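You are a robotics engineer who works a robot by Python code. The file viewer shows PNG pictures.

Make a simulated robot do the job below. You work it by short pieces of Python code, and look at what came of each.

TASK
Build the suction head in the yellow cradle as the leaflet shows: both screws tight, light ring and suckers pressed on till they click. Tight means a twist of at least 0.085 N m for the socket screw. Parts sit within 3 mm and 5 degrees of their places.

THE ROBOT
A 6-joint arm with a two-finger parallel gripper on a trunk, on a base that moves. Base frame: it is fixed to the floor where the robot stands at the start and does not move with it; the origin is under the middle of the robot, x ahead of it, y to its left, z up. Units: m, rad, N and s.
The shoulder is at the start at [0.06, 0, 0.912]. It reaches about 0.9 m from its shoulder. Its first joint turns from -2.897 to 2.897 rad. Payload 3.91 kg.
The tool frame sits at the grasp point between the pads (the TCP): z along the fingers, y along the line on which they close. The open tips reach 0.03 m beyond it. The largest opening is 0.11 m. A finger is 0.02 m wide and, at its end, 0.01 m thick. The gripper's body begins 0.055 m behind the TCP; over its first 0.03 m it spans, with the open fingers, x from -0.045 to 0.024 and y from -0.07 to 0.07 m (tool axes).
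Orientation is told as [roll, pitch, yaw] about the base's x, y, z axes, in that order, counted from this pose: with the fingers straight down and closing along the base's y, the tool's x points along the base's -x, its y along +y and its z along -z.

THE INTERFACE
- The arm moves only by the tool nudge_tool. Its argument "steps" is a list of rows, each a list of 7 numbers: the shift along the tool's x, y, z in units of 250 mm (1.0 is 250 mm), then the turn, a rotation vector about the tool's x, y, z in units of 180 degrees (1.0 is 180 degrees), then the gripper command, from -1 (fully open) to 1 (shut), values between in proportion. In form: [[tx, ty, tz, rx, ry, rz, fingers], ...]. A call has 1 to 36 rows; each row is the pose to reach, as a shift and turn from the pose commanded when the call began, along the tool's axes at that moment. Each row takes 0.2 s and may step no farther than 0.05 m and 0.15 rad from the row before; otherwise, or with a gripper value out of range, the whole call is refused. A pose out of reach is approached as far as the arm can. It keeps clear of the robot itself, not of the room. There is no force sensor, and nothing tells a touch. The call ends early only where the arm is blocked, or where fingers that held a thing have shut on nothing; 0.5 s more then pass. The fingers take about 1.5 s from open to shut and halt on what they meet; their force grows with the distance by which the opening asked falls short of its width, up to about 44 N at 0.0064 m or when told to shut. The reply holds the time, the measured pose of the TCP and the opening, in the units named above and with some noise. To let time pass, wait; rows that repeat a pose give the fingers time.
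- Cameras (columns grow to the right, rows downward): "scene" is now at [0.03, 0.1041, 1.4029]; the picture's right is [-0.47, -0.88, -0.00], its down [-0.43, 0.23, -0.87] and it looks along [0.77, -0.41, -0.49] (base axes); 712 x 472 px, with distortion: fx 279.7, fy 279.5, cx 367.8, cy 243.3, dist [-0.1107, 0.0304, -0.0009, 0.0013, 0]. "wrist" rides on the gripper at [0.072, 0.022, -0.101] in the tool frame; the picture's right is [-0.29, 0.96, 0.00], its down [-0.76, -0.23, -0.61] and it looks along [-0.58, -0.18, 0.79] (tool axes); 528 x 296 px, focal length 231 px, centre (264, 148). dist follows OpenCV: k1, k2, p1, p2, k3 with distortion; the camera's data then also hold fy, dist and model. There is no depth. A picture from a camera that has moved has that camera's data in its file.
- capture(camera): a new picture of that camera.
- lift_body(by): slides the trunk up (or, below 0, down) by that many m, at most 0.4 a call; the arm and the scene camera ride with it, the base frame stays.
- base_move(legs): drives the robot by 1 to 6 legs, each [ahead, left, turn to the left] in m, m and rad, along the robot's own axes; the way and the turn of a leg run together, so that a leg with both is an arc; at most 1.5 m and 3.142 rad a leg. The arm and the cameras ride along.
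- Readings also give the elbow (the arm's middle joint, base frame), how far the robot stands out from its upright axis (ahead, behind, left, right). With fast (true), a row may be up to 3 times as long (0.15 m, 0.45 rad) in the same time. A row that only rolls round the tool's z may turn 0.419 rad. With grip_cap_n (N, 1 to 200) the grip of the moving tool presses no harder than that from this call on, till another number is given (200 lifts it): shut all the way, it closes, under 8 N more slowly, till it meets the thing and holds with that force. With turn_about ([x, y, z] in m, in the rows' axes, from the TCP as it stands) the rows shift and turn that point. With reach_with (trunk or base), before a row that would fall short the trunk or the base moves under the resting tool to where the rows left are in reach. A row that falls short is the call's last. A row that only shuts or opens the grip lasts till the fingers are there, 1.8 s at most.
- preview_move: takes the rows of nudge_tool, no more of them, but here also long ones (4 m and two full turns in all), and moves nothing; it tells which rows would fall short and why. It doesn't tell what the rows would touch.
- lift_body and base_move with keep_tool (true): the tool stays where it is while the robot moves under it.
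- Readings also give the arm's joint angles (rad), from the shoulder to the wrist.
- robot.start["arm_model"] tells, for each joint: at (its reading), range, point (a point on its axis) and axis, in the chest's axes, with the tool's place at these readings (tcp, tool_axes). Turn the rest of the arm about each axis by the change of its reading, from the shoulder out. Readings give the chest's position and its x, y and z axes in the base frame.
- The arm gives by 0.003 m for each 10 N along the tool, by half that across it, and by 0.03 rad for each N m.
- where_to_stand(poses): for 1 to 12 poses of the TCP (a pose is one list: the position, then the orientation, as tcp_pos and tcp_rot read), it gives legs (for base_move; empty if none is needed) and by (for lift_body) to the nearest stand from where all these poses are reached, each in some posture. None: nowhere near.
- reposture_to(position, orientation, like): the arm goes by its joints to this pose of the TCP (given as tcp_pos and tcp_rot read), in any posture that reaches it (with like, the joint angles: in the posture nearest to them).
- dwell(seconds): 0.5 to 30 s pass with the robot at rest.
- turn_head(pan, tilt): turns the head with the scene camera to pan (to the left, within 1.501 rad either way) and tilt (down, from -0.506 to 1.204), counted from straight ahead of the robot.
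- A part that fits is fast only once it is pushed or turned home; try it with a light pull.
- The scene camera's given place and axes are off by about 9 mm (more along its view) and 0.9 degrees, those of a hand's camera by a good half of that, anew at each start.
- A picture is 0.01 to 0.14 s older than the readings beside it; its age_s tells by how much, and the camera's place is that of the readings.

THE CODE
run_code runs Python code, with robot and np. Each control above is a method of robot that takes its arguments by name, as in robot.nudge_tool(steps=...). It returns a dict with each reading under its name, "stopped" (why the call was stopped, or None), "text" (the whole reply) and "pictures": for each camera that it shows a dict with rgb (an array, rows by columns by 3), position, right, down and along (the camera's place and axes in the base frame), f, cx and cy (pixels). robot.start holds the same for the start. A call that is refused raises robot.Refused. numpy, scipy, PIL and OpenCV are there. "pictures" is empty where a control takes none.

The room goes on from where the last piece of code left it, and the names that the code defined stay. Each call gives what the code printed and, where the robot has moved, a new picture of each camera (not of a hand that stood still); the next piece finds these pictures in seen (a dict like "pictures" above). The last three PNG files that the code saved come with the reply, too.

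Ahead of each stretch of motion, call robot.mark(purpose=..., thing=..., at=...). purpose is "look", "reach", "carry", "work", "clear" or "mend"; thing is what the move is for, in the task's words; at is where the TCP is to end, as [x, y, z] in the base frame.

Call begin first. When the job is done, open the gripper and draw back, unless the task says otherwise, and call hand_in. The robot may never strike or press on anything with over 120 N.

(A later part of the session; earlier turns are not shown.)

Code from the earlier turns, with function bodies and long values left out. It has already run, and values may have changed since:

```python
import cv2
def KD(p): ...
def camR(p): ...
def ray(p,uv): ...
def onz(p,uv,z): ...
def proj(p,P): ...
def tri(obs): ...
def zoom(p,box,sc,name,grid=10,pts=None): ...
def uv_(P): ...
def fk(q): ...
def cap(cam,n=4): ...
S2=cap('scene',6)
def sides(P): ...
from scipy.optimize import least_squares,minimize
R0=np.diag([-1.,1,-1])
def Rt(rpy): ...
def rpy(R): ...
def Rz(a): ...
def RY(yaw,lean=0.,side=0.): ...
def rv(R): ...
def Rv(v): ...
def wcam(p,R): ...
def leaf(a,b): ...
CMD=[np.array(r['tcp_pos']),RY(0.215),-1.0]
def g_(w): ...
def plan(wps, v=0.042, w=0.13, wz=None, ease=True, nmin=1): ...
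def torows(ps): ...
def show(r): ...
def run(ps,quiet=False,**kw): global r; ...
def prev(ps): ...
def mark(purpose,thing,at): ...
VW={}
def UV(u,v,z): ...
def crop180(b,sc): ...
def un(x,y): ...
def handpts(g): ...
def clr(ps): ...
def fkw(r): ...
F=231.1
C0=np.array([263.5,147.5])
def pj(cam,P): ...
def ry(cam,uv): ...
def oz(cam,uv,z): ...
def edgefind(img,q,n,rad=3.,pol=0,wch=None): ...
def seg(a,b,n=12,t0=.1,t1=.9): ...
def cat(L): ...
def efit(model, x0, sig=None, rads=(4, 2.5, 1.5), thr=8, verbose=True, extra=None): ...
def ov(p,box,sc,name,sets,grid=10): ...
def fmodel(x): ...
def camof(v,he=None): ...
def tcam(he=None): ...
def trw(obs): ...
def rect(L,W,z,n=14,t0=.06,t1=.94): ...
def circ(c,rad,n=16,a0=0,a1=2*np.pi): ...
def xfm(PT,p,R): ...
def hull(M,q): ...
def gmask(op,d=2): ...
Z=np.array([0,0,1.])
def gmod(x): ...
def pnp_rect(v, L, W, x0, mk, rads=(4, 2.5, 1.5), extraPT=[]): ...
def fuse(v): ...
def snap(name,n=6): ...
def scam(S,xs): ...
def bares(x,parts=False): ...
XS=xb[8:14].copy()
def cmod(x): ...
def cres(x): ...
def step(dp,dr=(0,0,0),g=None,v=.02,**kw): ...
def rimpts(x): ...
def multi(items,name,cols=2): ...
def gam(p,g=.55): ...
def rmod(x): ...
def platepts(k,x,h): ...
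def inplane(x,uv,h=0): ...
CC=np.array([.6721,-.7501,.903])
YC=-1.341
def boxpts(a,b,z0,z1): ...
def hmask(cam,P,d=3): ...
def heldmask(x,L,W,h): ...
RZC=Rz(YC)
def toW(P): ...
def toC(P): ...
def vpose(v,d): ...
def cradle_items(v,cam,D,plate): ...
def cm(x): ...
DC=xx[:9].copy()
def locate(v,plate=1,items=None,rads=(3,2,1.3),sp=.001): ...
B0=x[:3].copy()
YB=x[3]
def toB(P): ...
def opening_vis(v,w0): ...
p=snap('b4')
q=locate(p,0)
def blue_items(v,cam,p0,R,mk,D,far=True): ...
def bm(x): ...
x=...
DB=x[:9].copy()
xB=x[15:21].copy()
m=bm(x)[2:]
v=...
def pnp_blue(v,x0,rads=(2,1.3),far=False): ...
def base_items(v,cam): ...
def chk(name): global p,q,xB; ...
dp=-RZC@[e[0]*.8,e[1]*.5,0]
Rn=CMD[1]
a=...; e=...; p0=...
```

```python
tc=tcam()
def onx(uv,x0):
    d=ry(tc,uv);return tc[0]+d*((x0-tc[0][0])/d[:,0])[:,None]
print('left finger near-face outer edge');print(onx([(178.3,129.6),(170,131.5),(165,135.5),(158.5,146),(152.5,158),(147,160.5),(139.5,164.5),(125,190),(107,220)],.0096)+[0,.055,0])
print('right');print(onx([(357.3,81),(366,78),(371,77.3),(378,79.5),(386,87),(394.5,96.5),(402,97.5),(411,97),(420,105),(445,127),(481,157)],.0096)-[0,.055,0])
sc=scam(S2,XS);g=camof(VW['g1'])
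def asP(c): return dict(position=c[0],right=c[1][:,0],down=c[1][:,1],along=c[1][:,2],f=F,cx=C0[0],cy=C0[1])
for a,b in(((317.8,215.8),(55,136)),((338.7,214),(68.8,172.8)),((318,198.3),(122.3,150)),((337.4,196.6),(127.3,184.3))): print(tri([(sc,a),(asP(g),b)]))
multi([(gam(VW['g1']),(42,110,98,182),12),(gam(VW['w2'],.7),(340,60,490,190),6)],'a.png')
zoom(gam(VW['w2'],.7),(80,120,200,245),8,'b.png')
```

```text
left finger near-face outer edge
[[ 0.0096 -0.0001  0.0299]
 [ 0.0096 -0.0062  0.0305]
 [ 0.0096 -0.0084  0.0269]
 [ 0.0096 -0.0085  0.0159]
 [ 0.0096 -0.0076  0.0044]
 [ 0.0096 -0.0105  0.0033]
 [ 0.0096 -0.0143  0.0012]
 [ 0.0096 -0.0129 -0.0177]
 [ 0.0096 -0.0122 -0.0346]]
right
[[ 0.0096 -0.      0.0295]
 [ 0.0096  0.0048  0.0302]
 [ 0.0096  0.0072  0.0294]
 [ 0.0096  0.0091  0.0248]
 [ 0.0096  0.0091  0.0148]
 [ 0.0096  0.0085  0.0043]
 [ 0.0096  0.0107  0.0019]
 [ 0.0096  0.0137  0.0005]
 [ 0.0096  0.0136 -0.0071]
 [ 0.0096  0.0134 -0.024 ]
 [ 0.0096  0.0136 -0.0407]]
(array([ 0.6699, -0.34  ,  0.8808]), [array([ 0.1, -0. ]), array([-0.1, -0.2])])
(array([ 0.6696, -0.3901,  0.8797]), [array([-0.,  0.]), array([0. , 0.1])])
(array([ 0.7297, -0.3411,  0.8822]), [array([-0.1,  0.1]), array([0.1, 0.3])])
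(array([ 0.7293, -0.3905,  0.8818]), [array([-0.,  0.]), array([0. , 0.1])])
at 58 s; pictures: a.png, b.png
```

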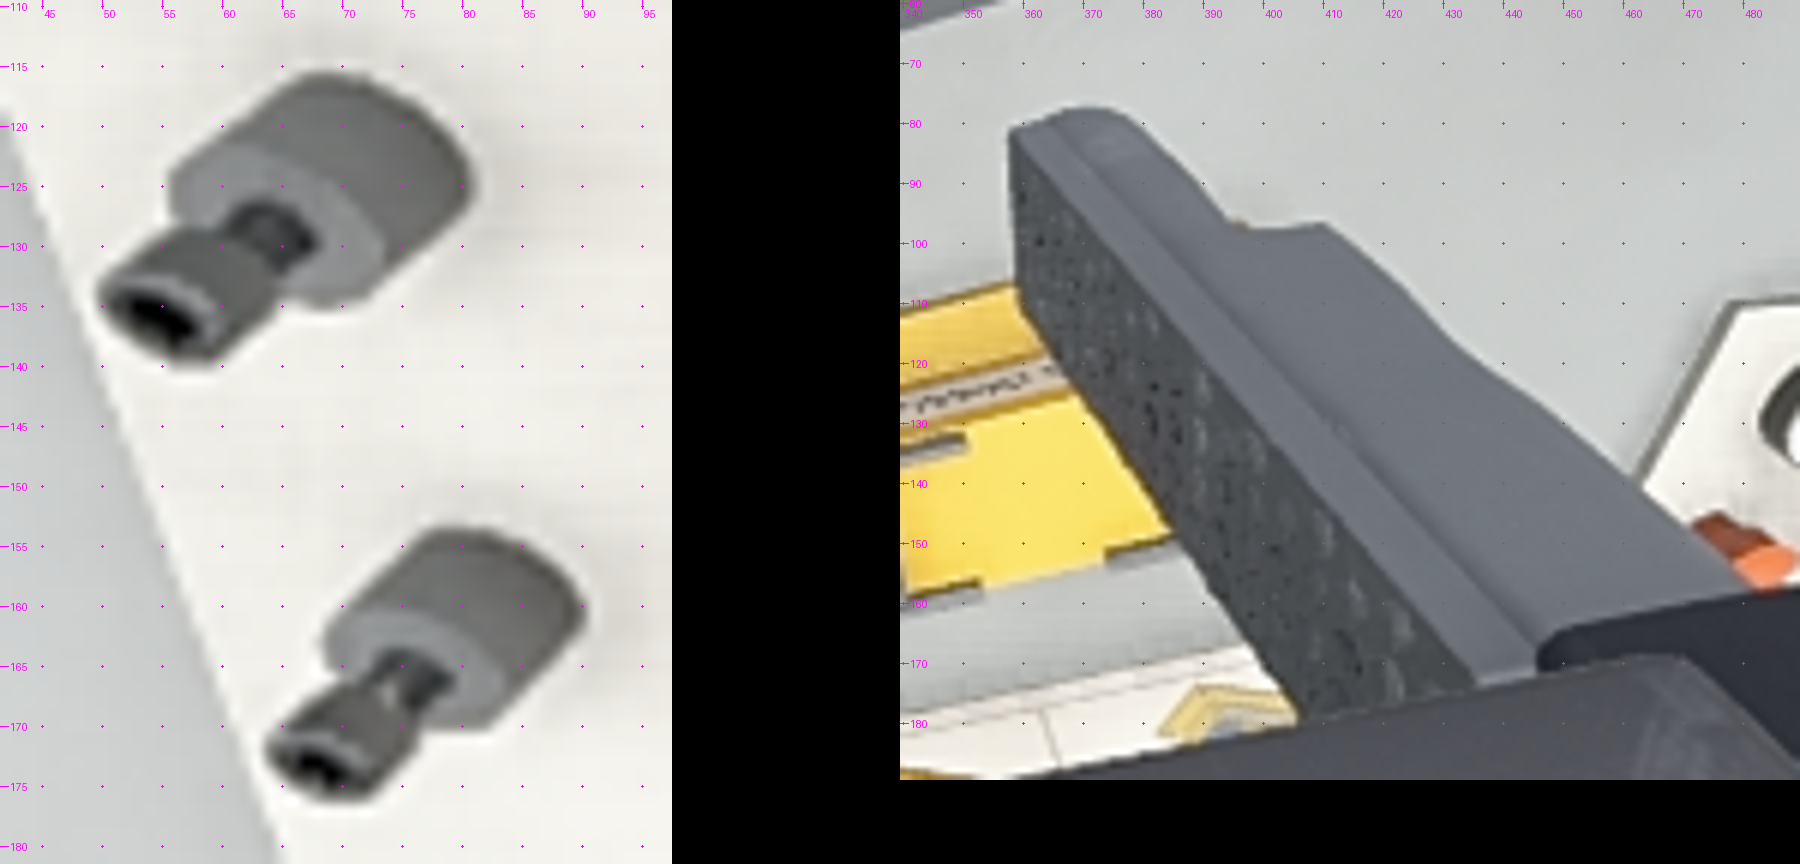

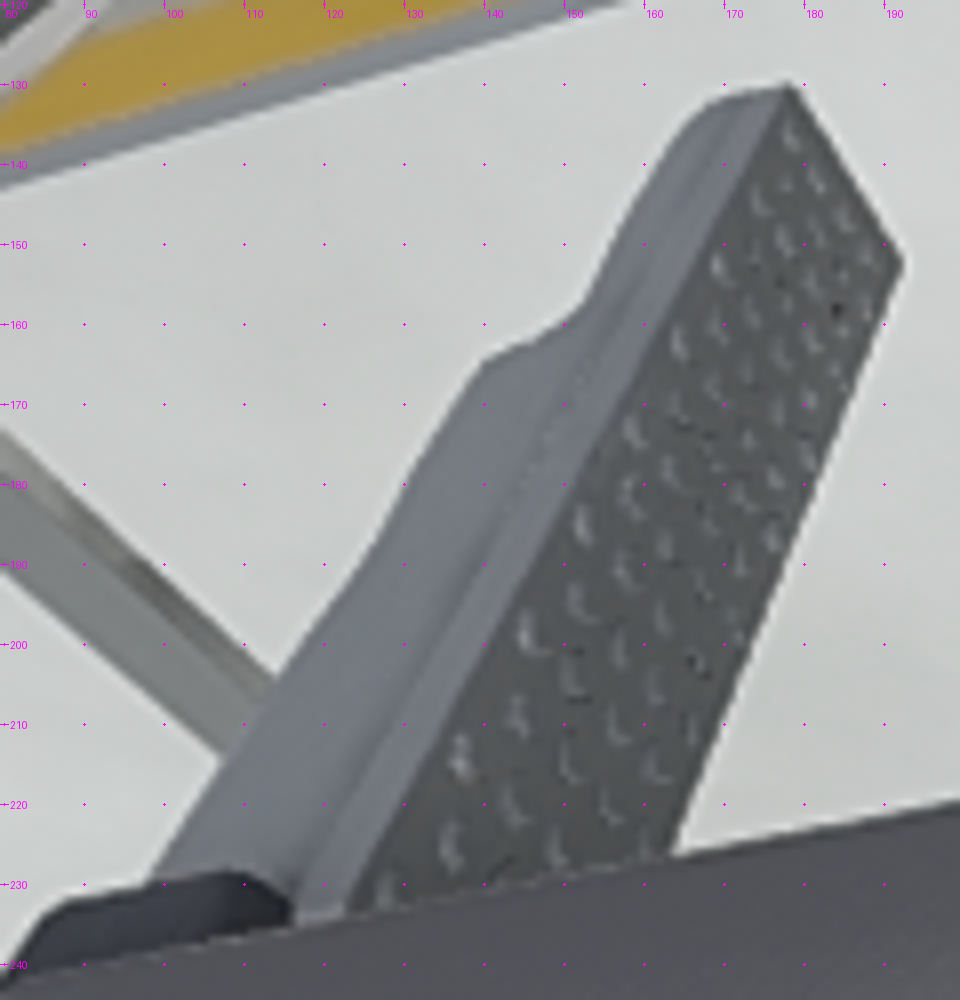

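```python
def gmask(op,d=2):
    M=np.zeros((296,528),np.uint8);cv2.fillPoly(M,[np.array([(44,296),(81,241),(467,168),(528,222),(528,296)])],1)
    for sg in(-1,1):
        w=op/2
        hull(M,pj(tcam(),[(x,sg*(w+t),z) for x in(-.0096,.0096) for t,z in((0,.03),(.007,.03),(.0092,.026),(.0092,.002),(0,.002))]))
        hull(M,pj(tcam(),[(x,sg*(w+t),z) for x in(-.0096,.0096) for t,z in((0,.004),(.009,.004),(.0143,.001),(.014,-.05),(0,-.05))]))
        hull(M,pj(tcam(),[(x,sg*(w+t),z) for x in(-.012,.012) for t,z in((0,-.036),(.018,-.036),(.018,-.05),(0,-.05))]))
    return cv2.dilate(M,np.ones((2*d+1,2*d+1),np.uint8))
p0=CMD[0].copy();Rn=CMD[1]
mark('clear','blue plate',p0+Z*.055)
run([(p0+Z*.001,Rn,-1)]+[(p0+Z*h,Rn,-1) for h in(.01,.027,.045,.055)])
p=snap('b8');x,m=pnp_blue(p,np.r_[p['R'].T@(CC+Z*.014-p['p']),xB[3:]],rads=(3,2,1.3),far=True);p['hm']=heldmask(x,.132,.092,.012);q=locate(p,items=base_items)
print('blue in cradle',toC(q['p']+q['R']@x[:3]),rpy(q['R']@Rv(x[3:]))-[0,0,YC]);zoom(p,(100,0,400,220),5,'b.png',0)
SA=np.array([.6696,-.3901,.880]);SB=np.array([.6699,-.340,.880])
ys=.5;Rs=RY(ys);ph=SA+Z*.05+[-.0015,0,.001]
ps=plan([(np.array([.655,-.55,1.0]),RY(-.5),g_(.07)),(ph+[0,-.012,.02],RY(ys-.1),g_(.034)),(ph,Rs,g_(.03))]);print(clr(ps).min(),len(ps))
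mark('reach','first screw',ph);run(ps)
p=snap('s1');ov(gam(p,.7),(210,70,320,160),12,'a.png',[pj(camof(p),SA)],5)
```

```text
t 59.2 tcp [0.6664, -0.7266, 0.9944] [0.004, -0.063, -1.342] open 0.1095 q [0.675, 0.518, 0.0, 1.496, -0.052, 1.084, 0.902] chest [0.2059, -0.5306, 1.04] stop None
   meas-cmd mm [ 0.   1.1 -0.9] mrad [-2.  -4.6 -3. ]
b8 pose [ 0.6668 -0.7267  0.9947] [ 0.0038 -0.0627 -1.3408] -cmd mm [ 0.4  1.  -0.6] mrad [-1.7 -4.3 -1.8]
  loc d mm [ 0.2 -0.8 -0.1 -0.2 -0.1 -0.1] n 29 med 0.16
blue in cradle [-0.0004  0.0005  0.0155] [ 0.0074  0.0011 -0.0021]
0.10598585658149921 16
t 63.4 tcp [0.6697, -0.3912, 0.9295] [-0.001, 0.0, 0.498] open 0.0318 q [-0.086, 0.579, 0.0, 1.635, 0.0, 0.927, -0.197] chest [0.206, -0.5292, 1.0396] stop None
   meas-cmd mm [ 1.6 -1.1 -1.5] mrad [-0.9 -0.5 -2. ]
s1 pose [ 0.6704 -0.3909  0.9296] [-0.001   0.0016  0.4978] -cmd mm [ 2.3 -0.8 -1.4] mrad [-1.6  1.  -2.2]
at 63 s; pictures: scene, wrist, b.png, a.png
```

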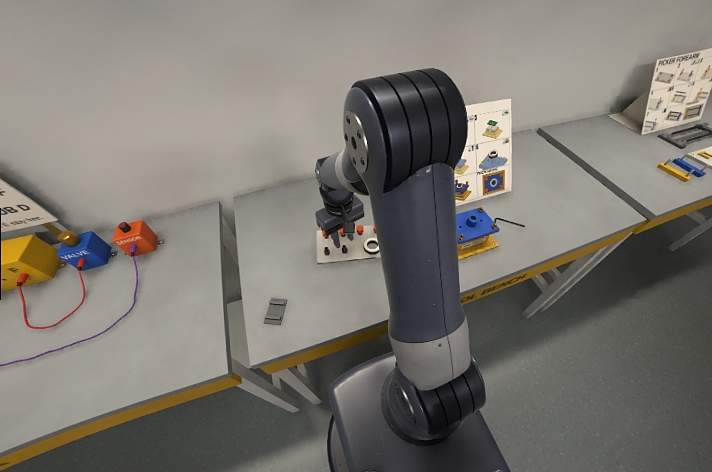

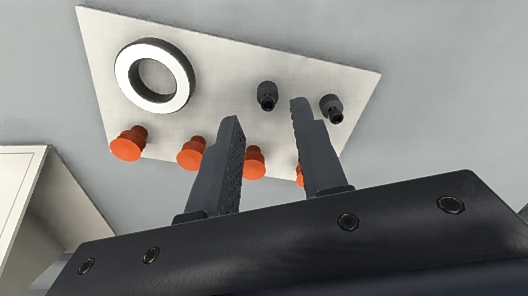

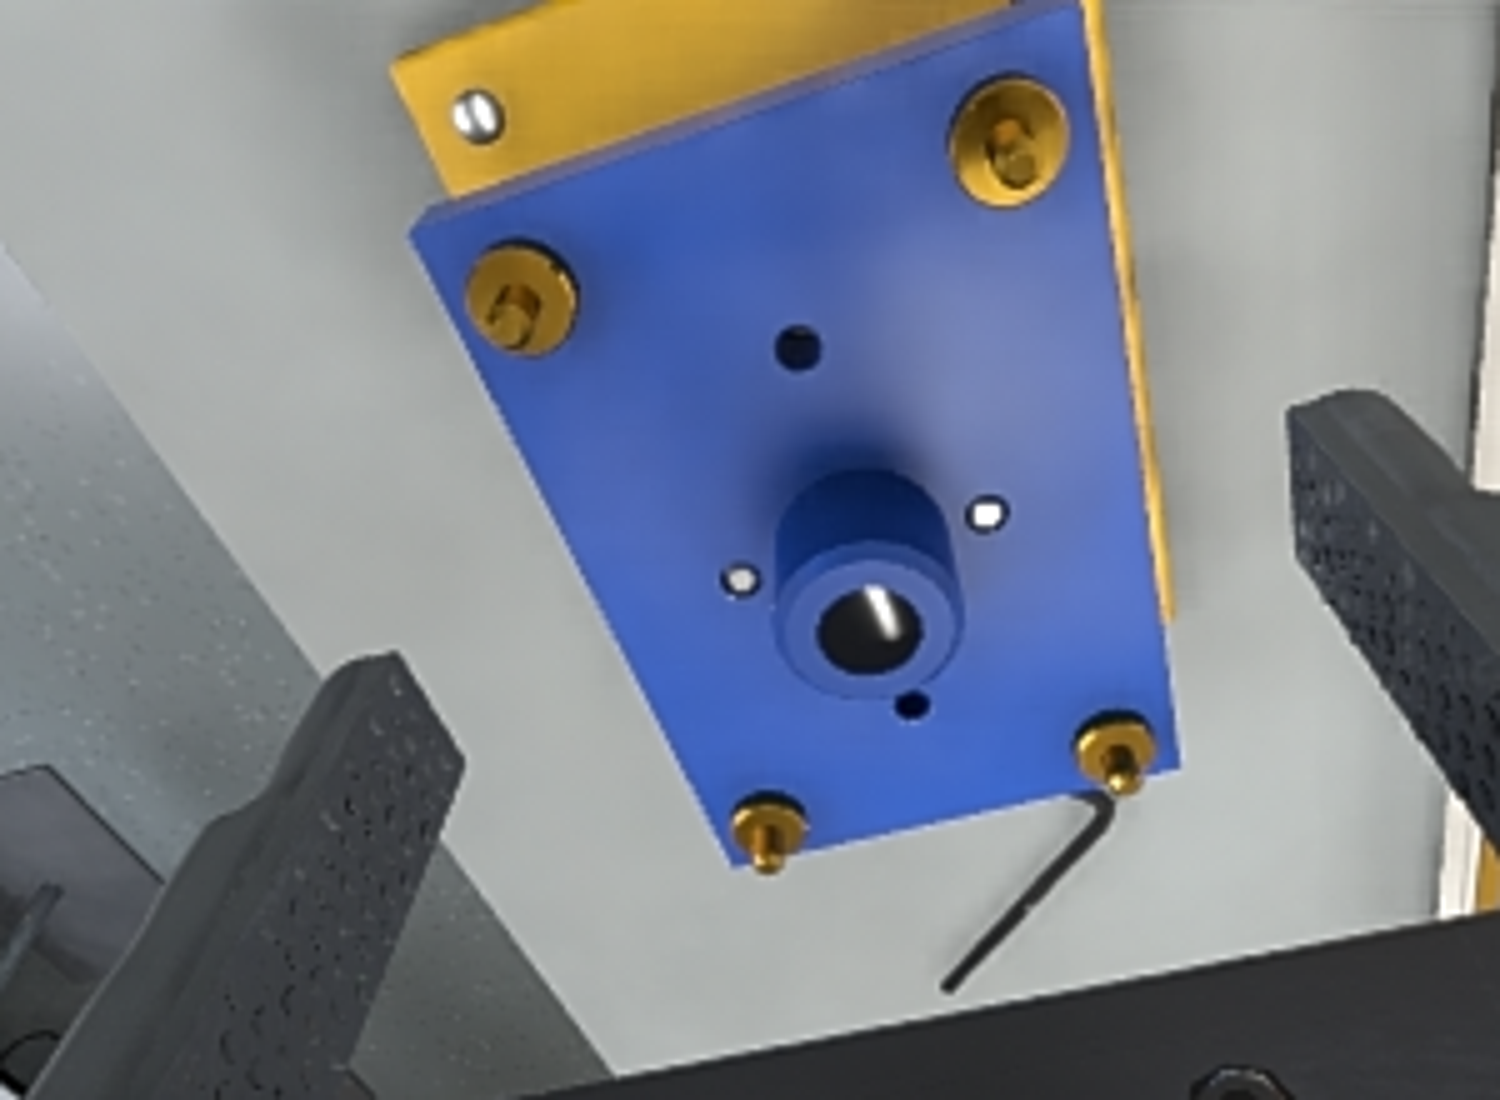

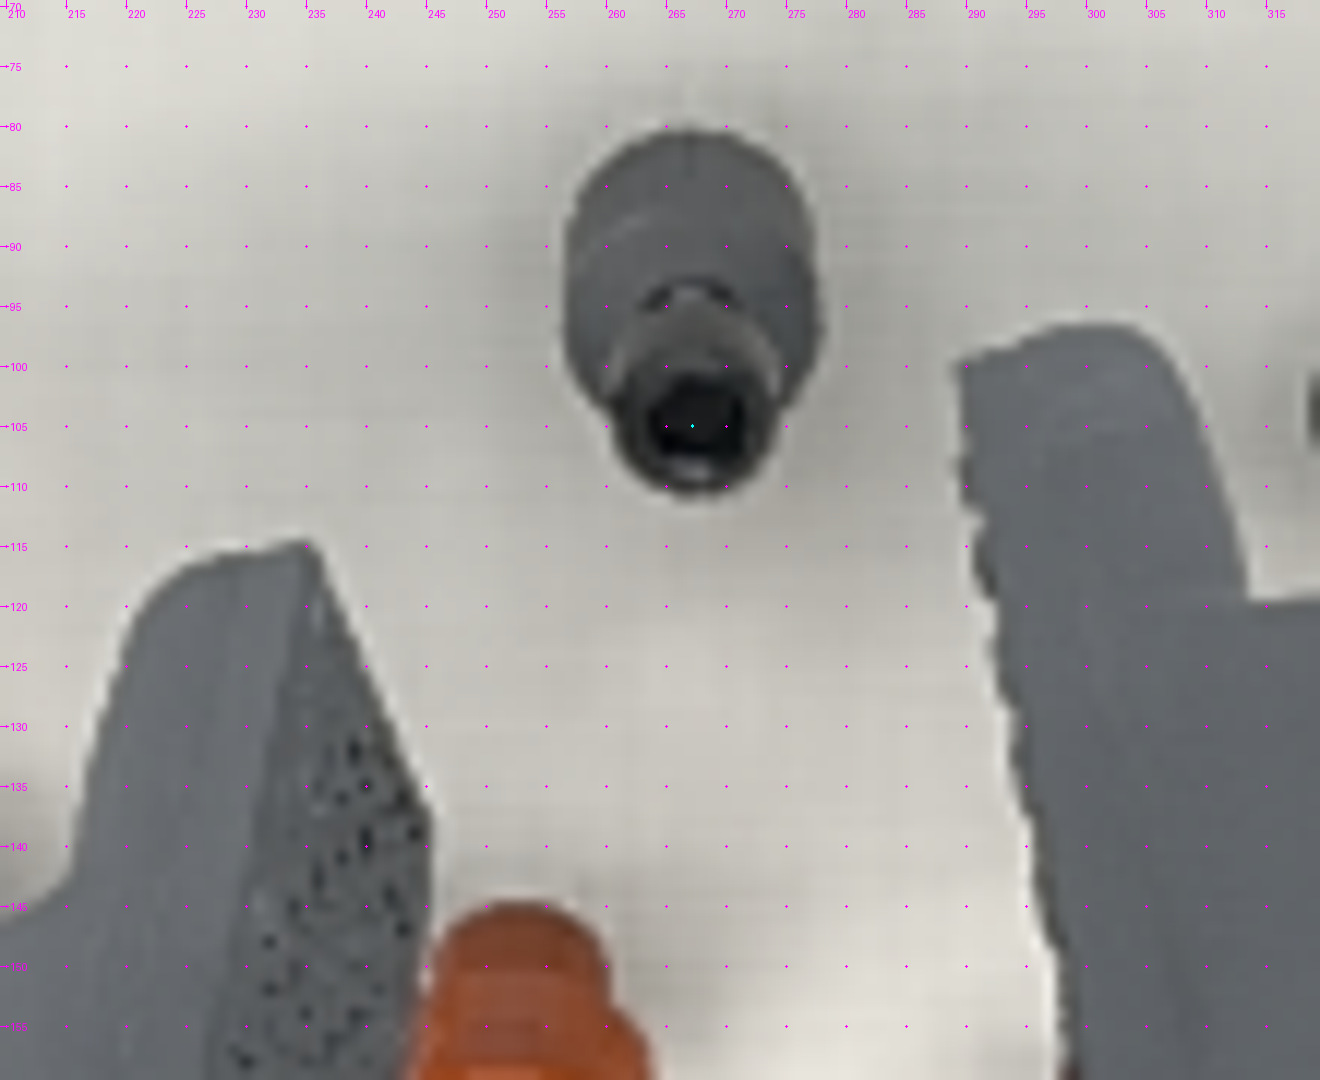

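```python
def cylsil(cam,c,ax,rad,h0,h1,parts='bst',n=12,ns=4,span=1.):
    # silhouette of a cylinder from c+ax*h0 (bottom) to c+ax*h1 (top)
    ax=np.array(ax,float);ax=ax/np.linalg.norm(ax);d=cam[0]-c;e1=d-ax*(d@ax);D=np.linalg.norm(e1);e1/=D;e2=np.cross(ax,e1);a=np.arccos(min(rad/D,.99));M=np.array([e1,e2,ax]).T;L=[]
    if 'b' in parts:L.append(circ((0,0,h0),rad,n,-a*span,a*span))
    if 't' in parts:L.append(circ((0,0,h1),rad,n,a,2*np.pi-a))
    if 'n' in parts:L.append(circ((0,0,h1),rad,n,-a,a))
    for ch,sg in(('l',1),('r',-1)):
        if 's' in parts or ch in parts:L.append(seg((rad*np.cos(a),sg*rad*np.sin(a),h0),(rad*np.cos(a),sg*rad*np.sin(a),h1),ns,.15,.85))
    return xfm(cat(L),c,M)
def sm(x):
    out=[];rh,zt,zb,rs,z1,z0=x[4:10]
    for k in('g1','s1'):
        c=camof(VW[k]);L=[]
        for i in(0,1):
            o=np.r_[x[2*i:2*i+2],0]+(x[10:13] if k=='g1' else 0)
            L+=[cylsil(c,o,Z,rh,zb,zt,'st' if k=='g1' else 't'),cylsil(c,o,Z,rs,z0,z1,'bs')]
            if k=='g1': L+=[cylsil(c,o,Z,rh,zb,zt,'b'),cylsil(c,o,Z,rs,z0,z1,'n')]
        out.append((VW[k],c,*cat(L)))
    return out
x=efit(sm,[*SA[:2],*SB[:2],.0045,.880,.873,.008,.867,.854,0,0,0],[.002]*10+[.0006]*3,rads=(2.5,1.5,1.2),thr=6);m=sm(x)
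multi([(gam(VW['g1']),(42,110,98,182),12,[pj(m[0][1],m[0][2])]),(gam(p),(250,70,350,135),10,[pj(m[1][1],m[1][2])])],'a.png')
print(p['R'].T@(np.r_[x[:2],x[5]]-p['p']))
```

```text
n 188 rms 0.20 med 0.07 
 x [ 0.66928 -0.39012  0.66946 -0.34029  0.00461  0.88041  0.8746   0.00785  0.86771  0.85601  0.00013 -0.00042 -0.00022] 
 sd [0.00018 0.00007 0.00018 0.00016 0.00005 0.00038 0.0004  0.00004 0.00041 0.00042 0.00047 0.00048 0.00033]
[0.0005 0.0012 0.0492]
at 63 s; pictures: a.png
```

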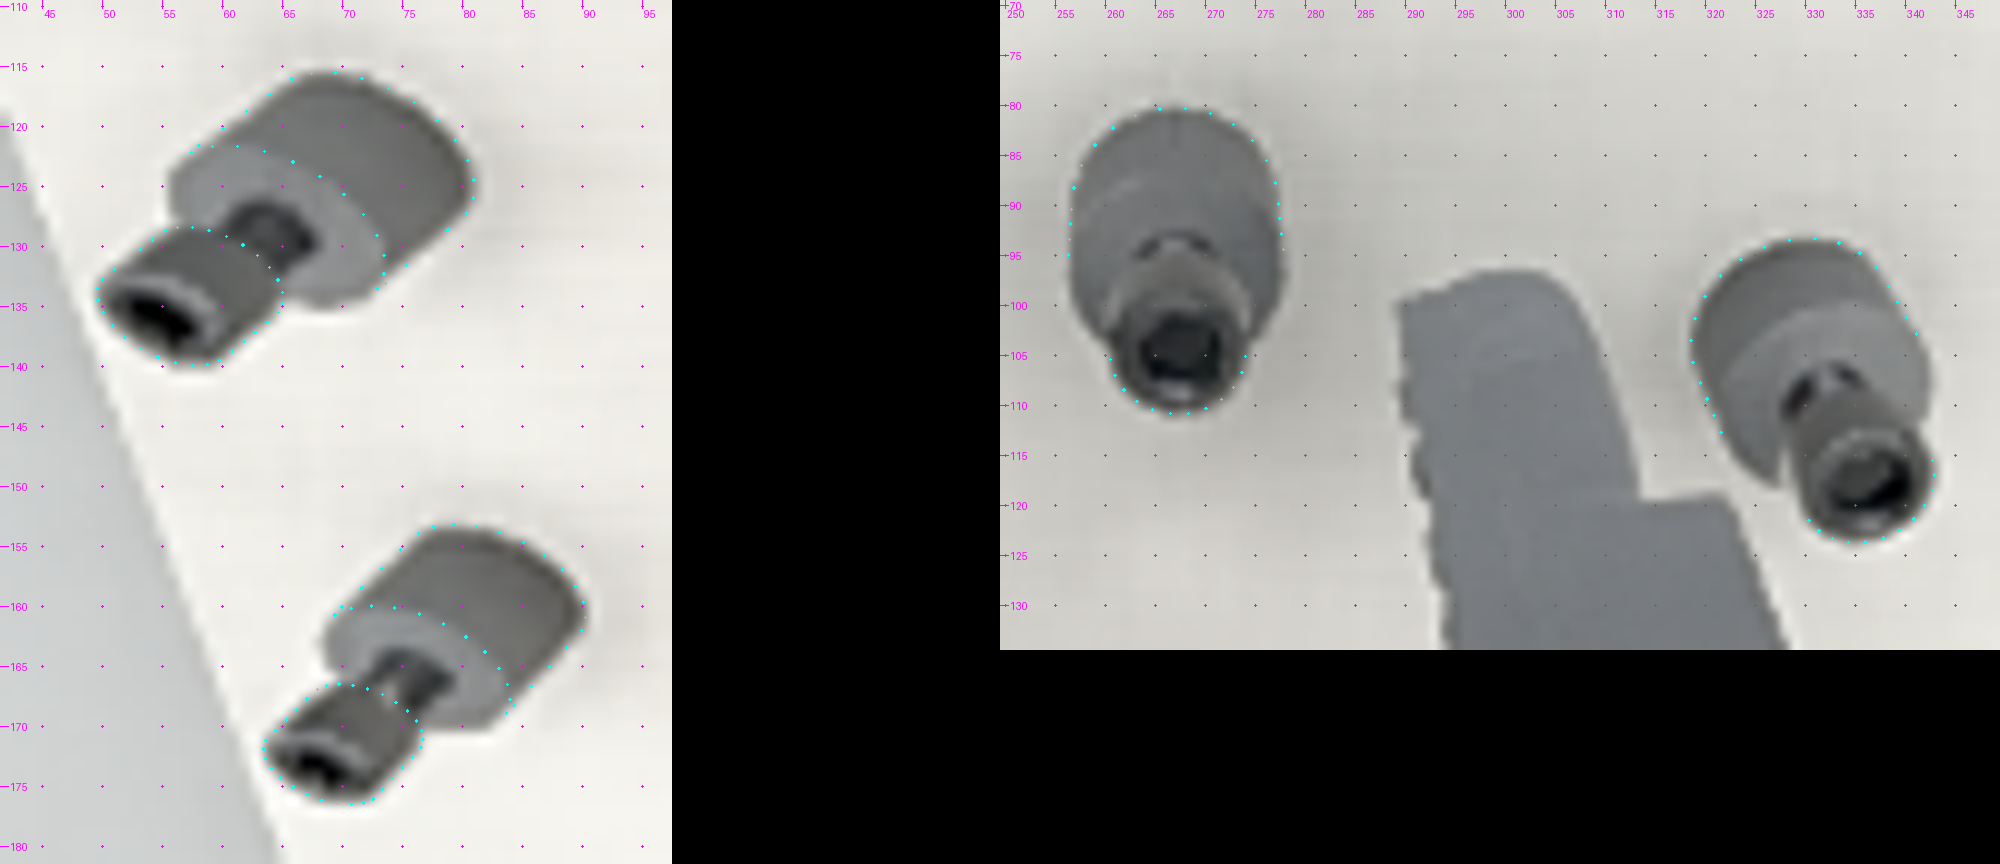

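```python
SD=x[4:10].copy();SA=np.r_[x[:2],x[5]];SB=np.r_[x[2:4],x[5]]
def sleeve_items(which):
    def it(v,c):
        rh,zt,zb,rs,z1,z0=SD;L=[]
        for S_,has in zip((SA,SB),which):
            o=np.r_[S_[:2],0];L+=[cylsil(c,o,Z,rs,z0,z1,'bs',16)]+([cylsil(c,o,Z,rh,zb,zt,'t',14)] if has else [cylsil(c,o,Z,rs,z0,z1,'t',16)])
        return [(v,c,*cat(L),dict(mask=v['mk']))]
    return it
pg=CMD[0]+(SA+Z*.0242-p['p'])
mark('reach','first screw',pg)
run(plan([(pg+Z*.008,CMD[1],g_(.024)),(pg,CMD[1],g_(.024))],v=.014))
p=snap('s2');q=locate(p,items=sleeve_items((1,1)));e=q['R'].T@(SA-q['p']);print('head top in tool',e*1e3)
if abs(e[0])<.0012 and abs(e[1])<.002:
    run([(CMD[0]+q['R']@[e[0],e[1],0],CMD[1],g_(.02)),(CMD[0]+q['R']@[e[0],e[1],0],CMD[1],1)],grip_cap_n=20)
    p=snap('s3');q=locate(p,items=sleeve_items((1,1)));print('head top in tool',q['R'].T@(SA-q['p'])*1e3)
multi([(gam(VW[k]),(230,85,305,155),11,[VW[k]['pts']]) for k in('s2','s3') if k in VW],'a.png')
```

```text
t 64.5 tcp [0.668, -0.3897, 0.9036] [-0.002, 0.002, 0.498] open 0.0249 q [-0.091, 0.628, 0.0, 1.658, -0.002, 0.857, -0.19] chest [0.2061, -0.5291, 1.0396] stop None
   meas-cmd mm [ 1.  -0.3 -2.4] mrad [-2.7  0.8 -2. ]
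s2 pose [ 0.6686 -0.3889  0.9038] [-0.0012  0.0029  0.4969] -cmd mm [ 1.6  0.4 -2.2] mrad [-2.5  2.  -3.1]
  loc d mm [-0.4 -0.2 -0.6  0.1 -0.5  0.5] n 76 med 0.08
head top in tool [-0.4746 -1.3171 22.8548]
t 65.8 tcp [0.6707, -0.3893, 0.904] [-0.004, 0.003, 0.498] open 0.0087 q [-0.091, 0.63, 0.0, 1.653, -0.003, 0.864, -0.188] chest [0.206, -0.5292, 1.0396] stop None
   meas-cmd mm [ 2.6  1.  -2. ] mrad [-4.9  0.7 -2. ]
s3 pose [ 0.6698 -0.3894  0.9044] [-0.0026  0.0056  0.4971] -cmd mm [ 1.7  0.9 -1.6] mrad [-5.   3.7 -2.9]
  loc d mm [-0.3 -0.2 -0.6 -0.5 -0.2  1.3] n 51 med 0.05
head top in tool [ 0.3057 -0.239  23.4565]
at 66 s; pictures: scene, wrist, a.png
```

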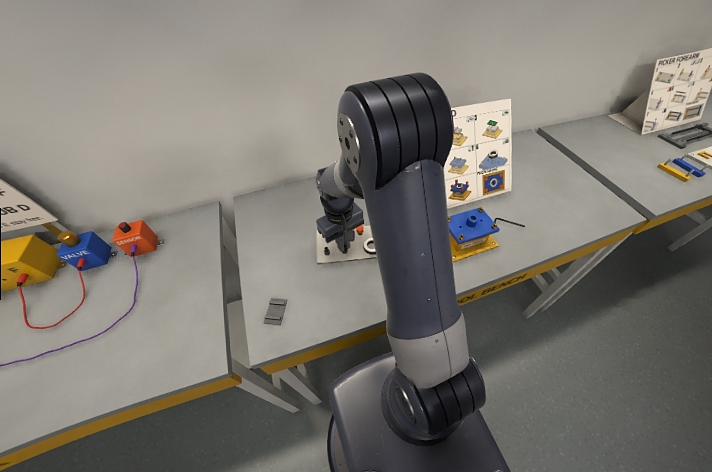

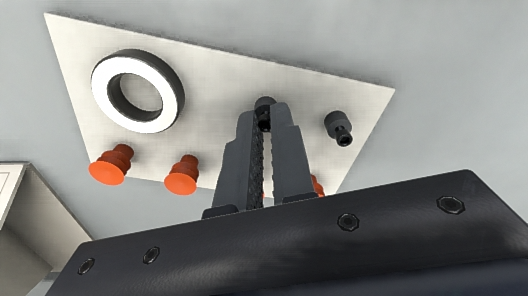

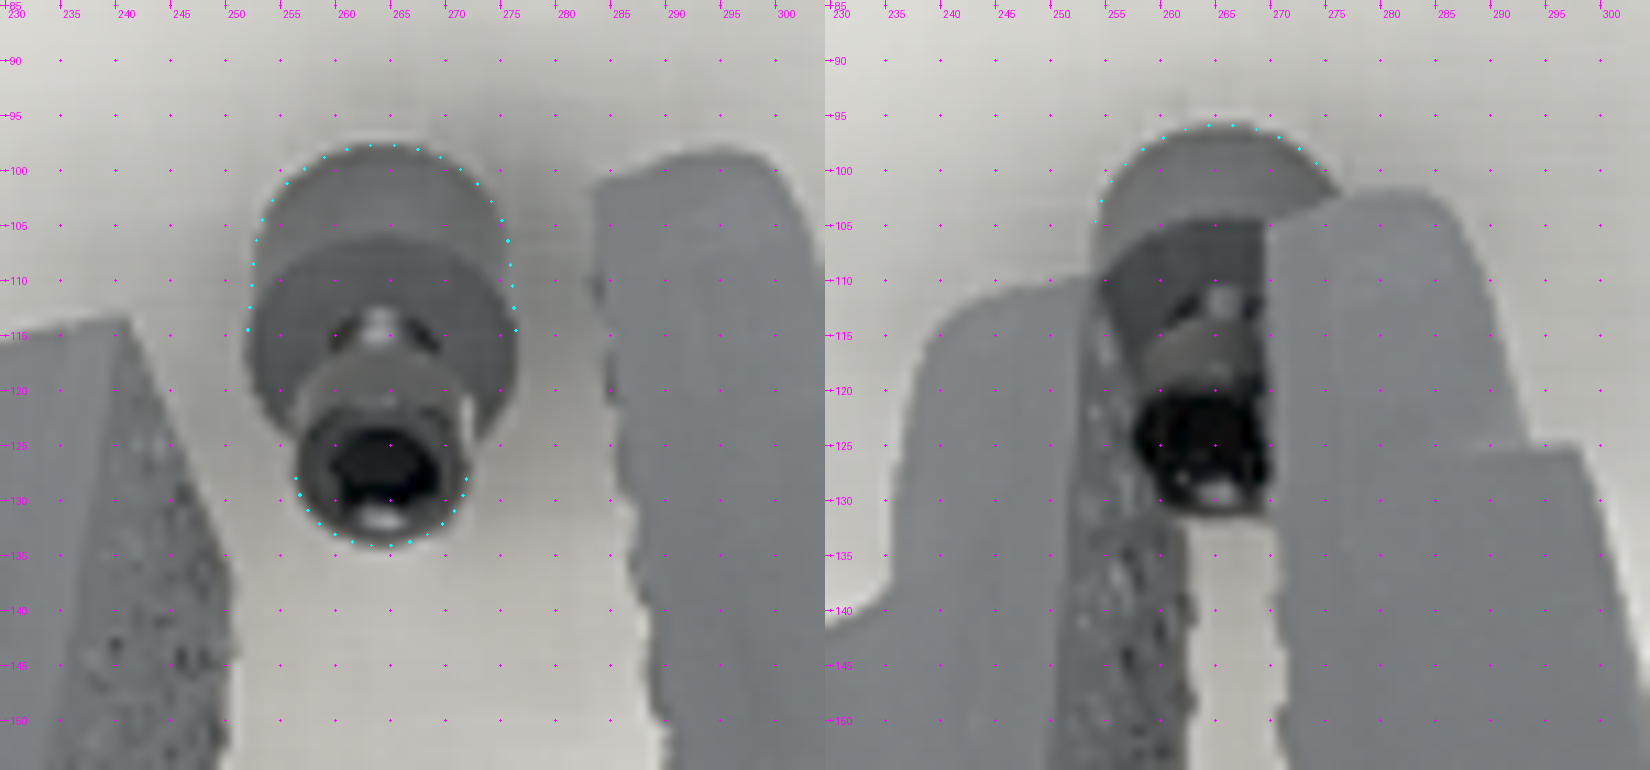

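```python
HL=toW([-.035,0,.014]);HR=toW([.035,0,.014]);Y0=2.40
ph=HL+Z*.058+[-.0013,0,.0005]
ps=plan([(CMD[0]+Z*.028,CMD[1],1),(CMD[0]+[0,-.04,.07],RY(.8),1),(ph+[-.003,.04,.022],RY(Y0-.25),1),(ph,RY(Y0),1)],v=.035,w=.14)
ps=[(CMD[0]+Z*.006,CMD[1],1)]+ps
print(np.array([a[0] for a in ps[:4]])-CMD[0]);prev(ps)
mark('carry','first screw',ph);run(ps)
p=snap('s4')
def blue_all(v,cam):
    a,b,h,r1,r2,nx,ny,fr,fh=DB;p0=toW([0,0,.014]);cl=(camof(v)[0]-p0)@RZC
    if 'mb' not in v:
        c0=camof(v);M=v['mk']|v.get('hm',0)
        M=M|hmask(c0,toW(np.r_[circ((0,0,.014),.0145,16)[0],circ((0,0,.039),.0145,16)[0]]),2)
        for o,rad,h0,h1 in OBST: M=M|hmask(c0,toW(np.r_[circ((*o,h0),rad,16)[0],circ((*o,h1),rad,16)[0]]),2)
        for sx in(-1,1):
            for sy in(-1,1): M=M|hmask(c0,toW(np.r_[circ((sx*nx,sy*ny,.018),.0035,8)[0],circ((sx*nx,sy*ny,.027),.0035,8)[0]]),1)
        v['mf']=M.copy()
        for sx in(-1,1):
            for sy in(-1,1): M=M|hmask(c0,toW(circ((sx*nx,sy*ny,.018),.008,12)[0]),2)
        v['mb']=M
    L=[]
    for sx in(-1,1): z=-h if cl[0]*sx>a else 0;L.append(seg((sx*a,-b,z),(sx*a,b,z),24,.04,.96))
    for sy in(-1,1): z=-h if cl[1]*sy>b else 0;L.append(seg((-a,sy*b,z),(a,sy*b,z),32,.03,.97))
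    FL=[circ((sx*nx,sy*ny,fh),fr,20) for sx in(-1,1) for sy in(-1,1)]
    FL=[(P,T) for P,T in FL]
    return [(v,cam,*xfm(cat(L),p0,RZC),dict(mask=v['mb'])),(v,cam,*cat([cylsil(camof(v),toW([sx*nx,sy*ny,.014]),Z,fr,0,fh,'t',12) for sx in(-1,1) for sy in(-1,1)]),dict(mask=v['mf']))]
OBST=[]
q=locate(p,items=blue_all);print('tcp in cradle',toC(q['p']+q['R'][:,2]*.0495))
ov(p,(100,0,440,230),4,'b.png',[p['pts']],20)
ov(gam(p),(230,80,305,150),14,'a.png',[pj(camof(q),circ(HL,.0033,20)[0]),pj(tcam(),[(0,0,z) for z in(.0235,.0295,.0395,.0495)])],5)
```

```text
[[ 0.      0.      0.006 ]
 [ 0.      0.      0.0158]
 [ 0.     -0.0045  0.0426]
 [ 0.     -0.0262  0.0639]]
every row is in reach
t 69.7 tcp [0.6637, -0.7165, 0.9759] [0.003, 0.006, 2.402] open 0.0087 q [0.675, 0.546, 0.0, 1.518, -0.005, 1.072, -2.861] chest [0.2055, -0.5295, 1.0396] stop None
   meas-cmd mm [ 0.9 -0.5  0.4] mrad [-6.3 -2.4  2. ]
s4 pose [ 0.6637 -0.7157  0.9755] [0.0032 0.0062 2.4017] -cmd mm [0.9 0.4 0. ] mrad [-6.5 -2.4  1.7]
  loc d mm [-1.1  2.1 -1.8  0.8  0.2  0.7] n 51 med 0.09
tcp in cradle [-0.0375 -0.0009  0.0213]
at 70 s; pictures: scene, wrist, b.png, a.png
```

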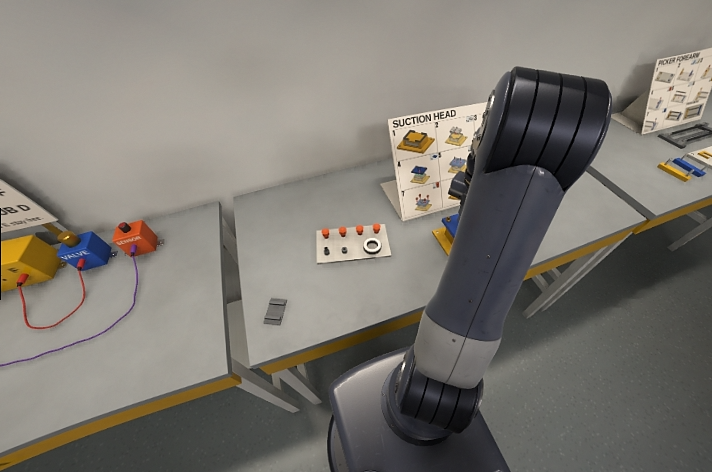

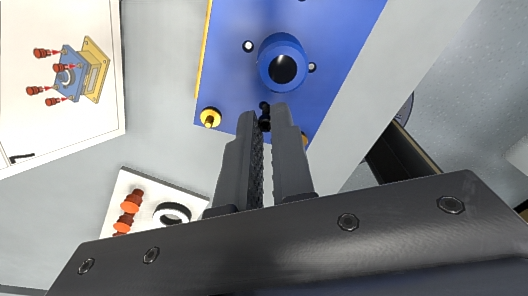

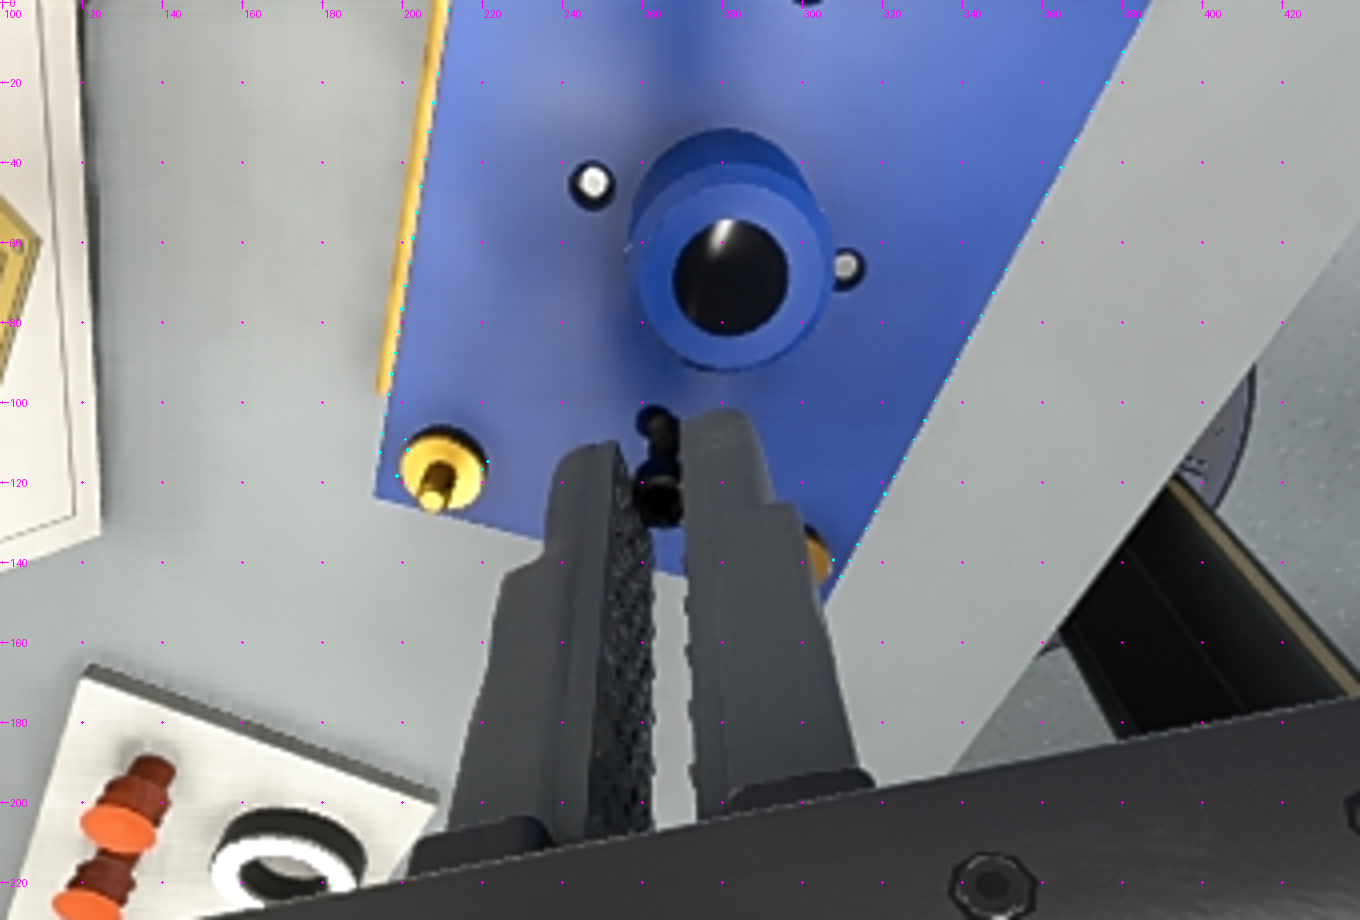

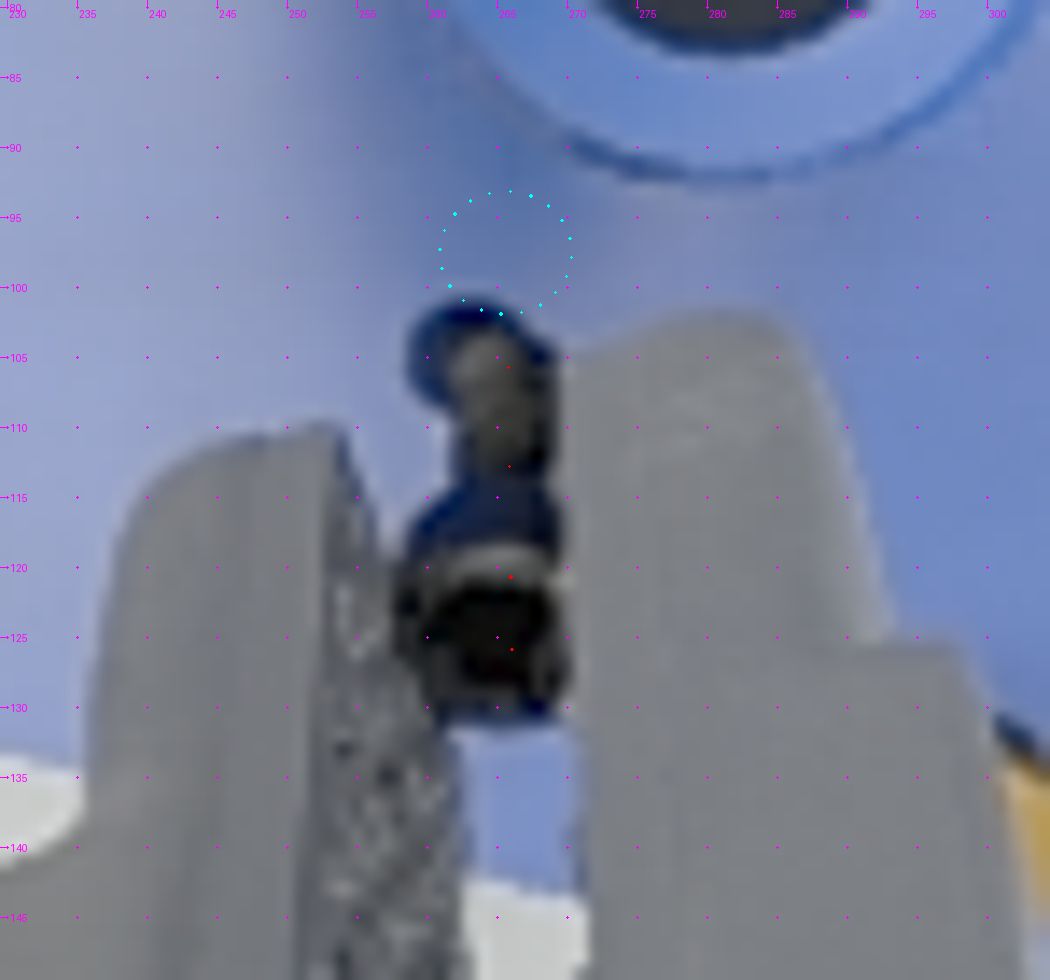

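```python
def init_pts(v,P,uv):
    so=least_squares(lambda d:np.r_[(pj(camof(vpose(v,d)),P)-uv).ravel()/.4,d/([.003]*3+[.002]*3)],np.zeros(6),x_scale=.001);print(so.x*1e3,np.round(so.fun,1));return so.x
d0=init_pts(p,toW([[-.035,0,.014],[0,.021,.014],[0,-.021,.014],[-.066,.046,.014],[-.054,.034,.0183]]),np.array([(263.2,104.8),(247.4,45.8),(310,66.7),(192.7,123.4),(209.8,117.5)]))
def blue_all(v,cam):
    a,b,h,r1,r2,nx,ny,fr,fh=DB;p0=toW([0,0,.014]);c0=camof(vpose(v,v.get('d0',np.zeros(6))));cl=(c0[0]-p0)@RZC
    if 'mb' not in v:
        M=v['mk']|v.get('hm',0);v['m0']=M.copy()
        M=M|hmask(c0,toW(np.r_[circ((0,0,.014),.014,16)[0],circ((0,0,.038),.014,16)[0]]),2)
        for o,rad,h0,h1 in OBST: M=M|hmask(c0,toW(np.r_[circ((*o,h0),rad,16)[0],circ((*o,h1),rad,16)[0]]),2)
        for sx in(-1,1):
            for sy in(-1,1): M=M|hmask(c0,toW(np.r_[circ((sx*nx,sy*ny,.018),.0035,8)[0],circ((sx*nx,sy*ny,.027),.0035,8)[0]]),1)
        v['mf']=M.copy()
        for sx in(-1,1):
            for sy in(-1,1): M=M|hmask(c0,toW(circ((sx*nx,sy*ny,.018),.008,12)[0]),2)
        v['mb']=M
    L=[circ((0,sy*.021,0),r2,16) for sy in(-1,1)]
    for sx in(-1,1): z=-h if cl[0]*sx>a else 0;L.append(seg((sx*a,-b,z),(sx*a,b,z),40,.03,.97))
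    for sy in(-1,1): z=-h if cl[1]*sy>b else 0;L.append(seg((-a,sy*b,z),(a,sy*b,z),32,.03,.97))
    return [(v,cam,*xfm(cat(L),p0,RZC),dict(mask=v['mb'])),(v,cam,*cat([cylsil(c0,toW([sx*nx,sy*ny,.014]),Z,fr,0,fh,'tb',10) for sx in(-1,1) for sy in(-1,1)]),dict(mask=v['mf']))]
def locate(v,items=None,rads=(3,2,1.3),sp=.002,sr=.0015,d0=None,quiet=False):
    items=items or blue_all
    if d0 is not None: v['d0']=np.array(d0);v.pop('mb',None)
    d0=v.get('d0',np.zeros(6))
    mod=lambda d:items(v,camof(vpose(v,d)))
    d=efit(mod,np.r_[d0[:3],0,0,0],[sp]*3+[sr]*3,rads=rads,thr=10,verbose=False);q=vpose(v,d);v['q']=q;v['d']=d
    v['pts']=np.vstack([pj(m[1],m[2])[o[2]] for m,o in zip(mod(d),efit.obs)])
    e=np.concatenate([((pj(m[1],m[2])-o[0])*o[1]).sum(1)[o[2]] for m,o in zip(mod(d),efit.obs)])
    if not quiet: print('  loc d mm',np.round(d*1e3,1),'n',len(e),'med %.2f'%np.median(abs(e)))
    return q
q=locate(p,d0=d0,sr=.01);print('tip in cradle',toC(q['p']+q['R'][:,2]*.0495))
for k in('b7','b8'):
    VW[k].pop('hm',None);locate(VW[k],d0=np.zeros(6),sr=.01)
ov(p,(100,0,440,230),4,'b.png',[p['pts']],20)
ov(gam(p),(230,80,305,150),14,'a.png',[pj(camof(q),circ(HL,.0033,20)[0]),pj(tcam(),[(0,0,z) for z in(.0235,.0295,.0395,.0495)])],5)
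```

```text
[ 0.0977 -3.644  -1.4774 -0.024  -0.0428  0.1724] [-0.8 -0.1 -0.  -0.1  0.3 -0.1 -0.1  0.5  0.7 -0.4  0.  -1.2 -0.5 -0.  -0.   0.1]
  loc d mm [-0.2 -5.  -1.3  9.7 -9.7 -0.2] n 91 med 0.13
tip in cradle [-0.0307 -0.001   0.0218]
  loc d mm [-0.3 -0.8 -1.  -0.3  5.5  0.7] n 141 med 0.13
  loc d mm [-0.1 -1.2 -1.6 -1.5  1.9  1.3] n 191 med 0.11
at 70 s; pictures: b.png, a.png
```

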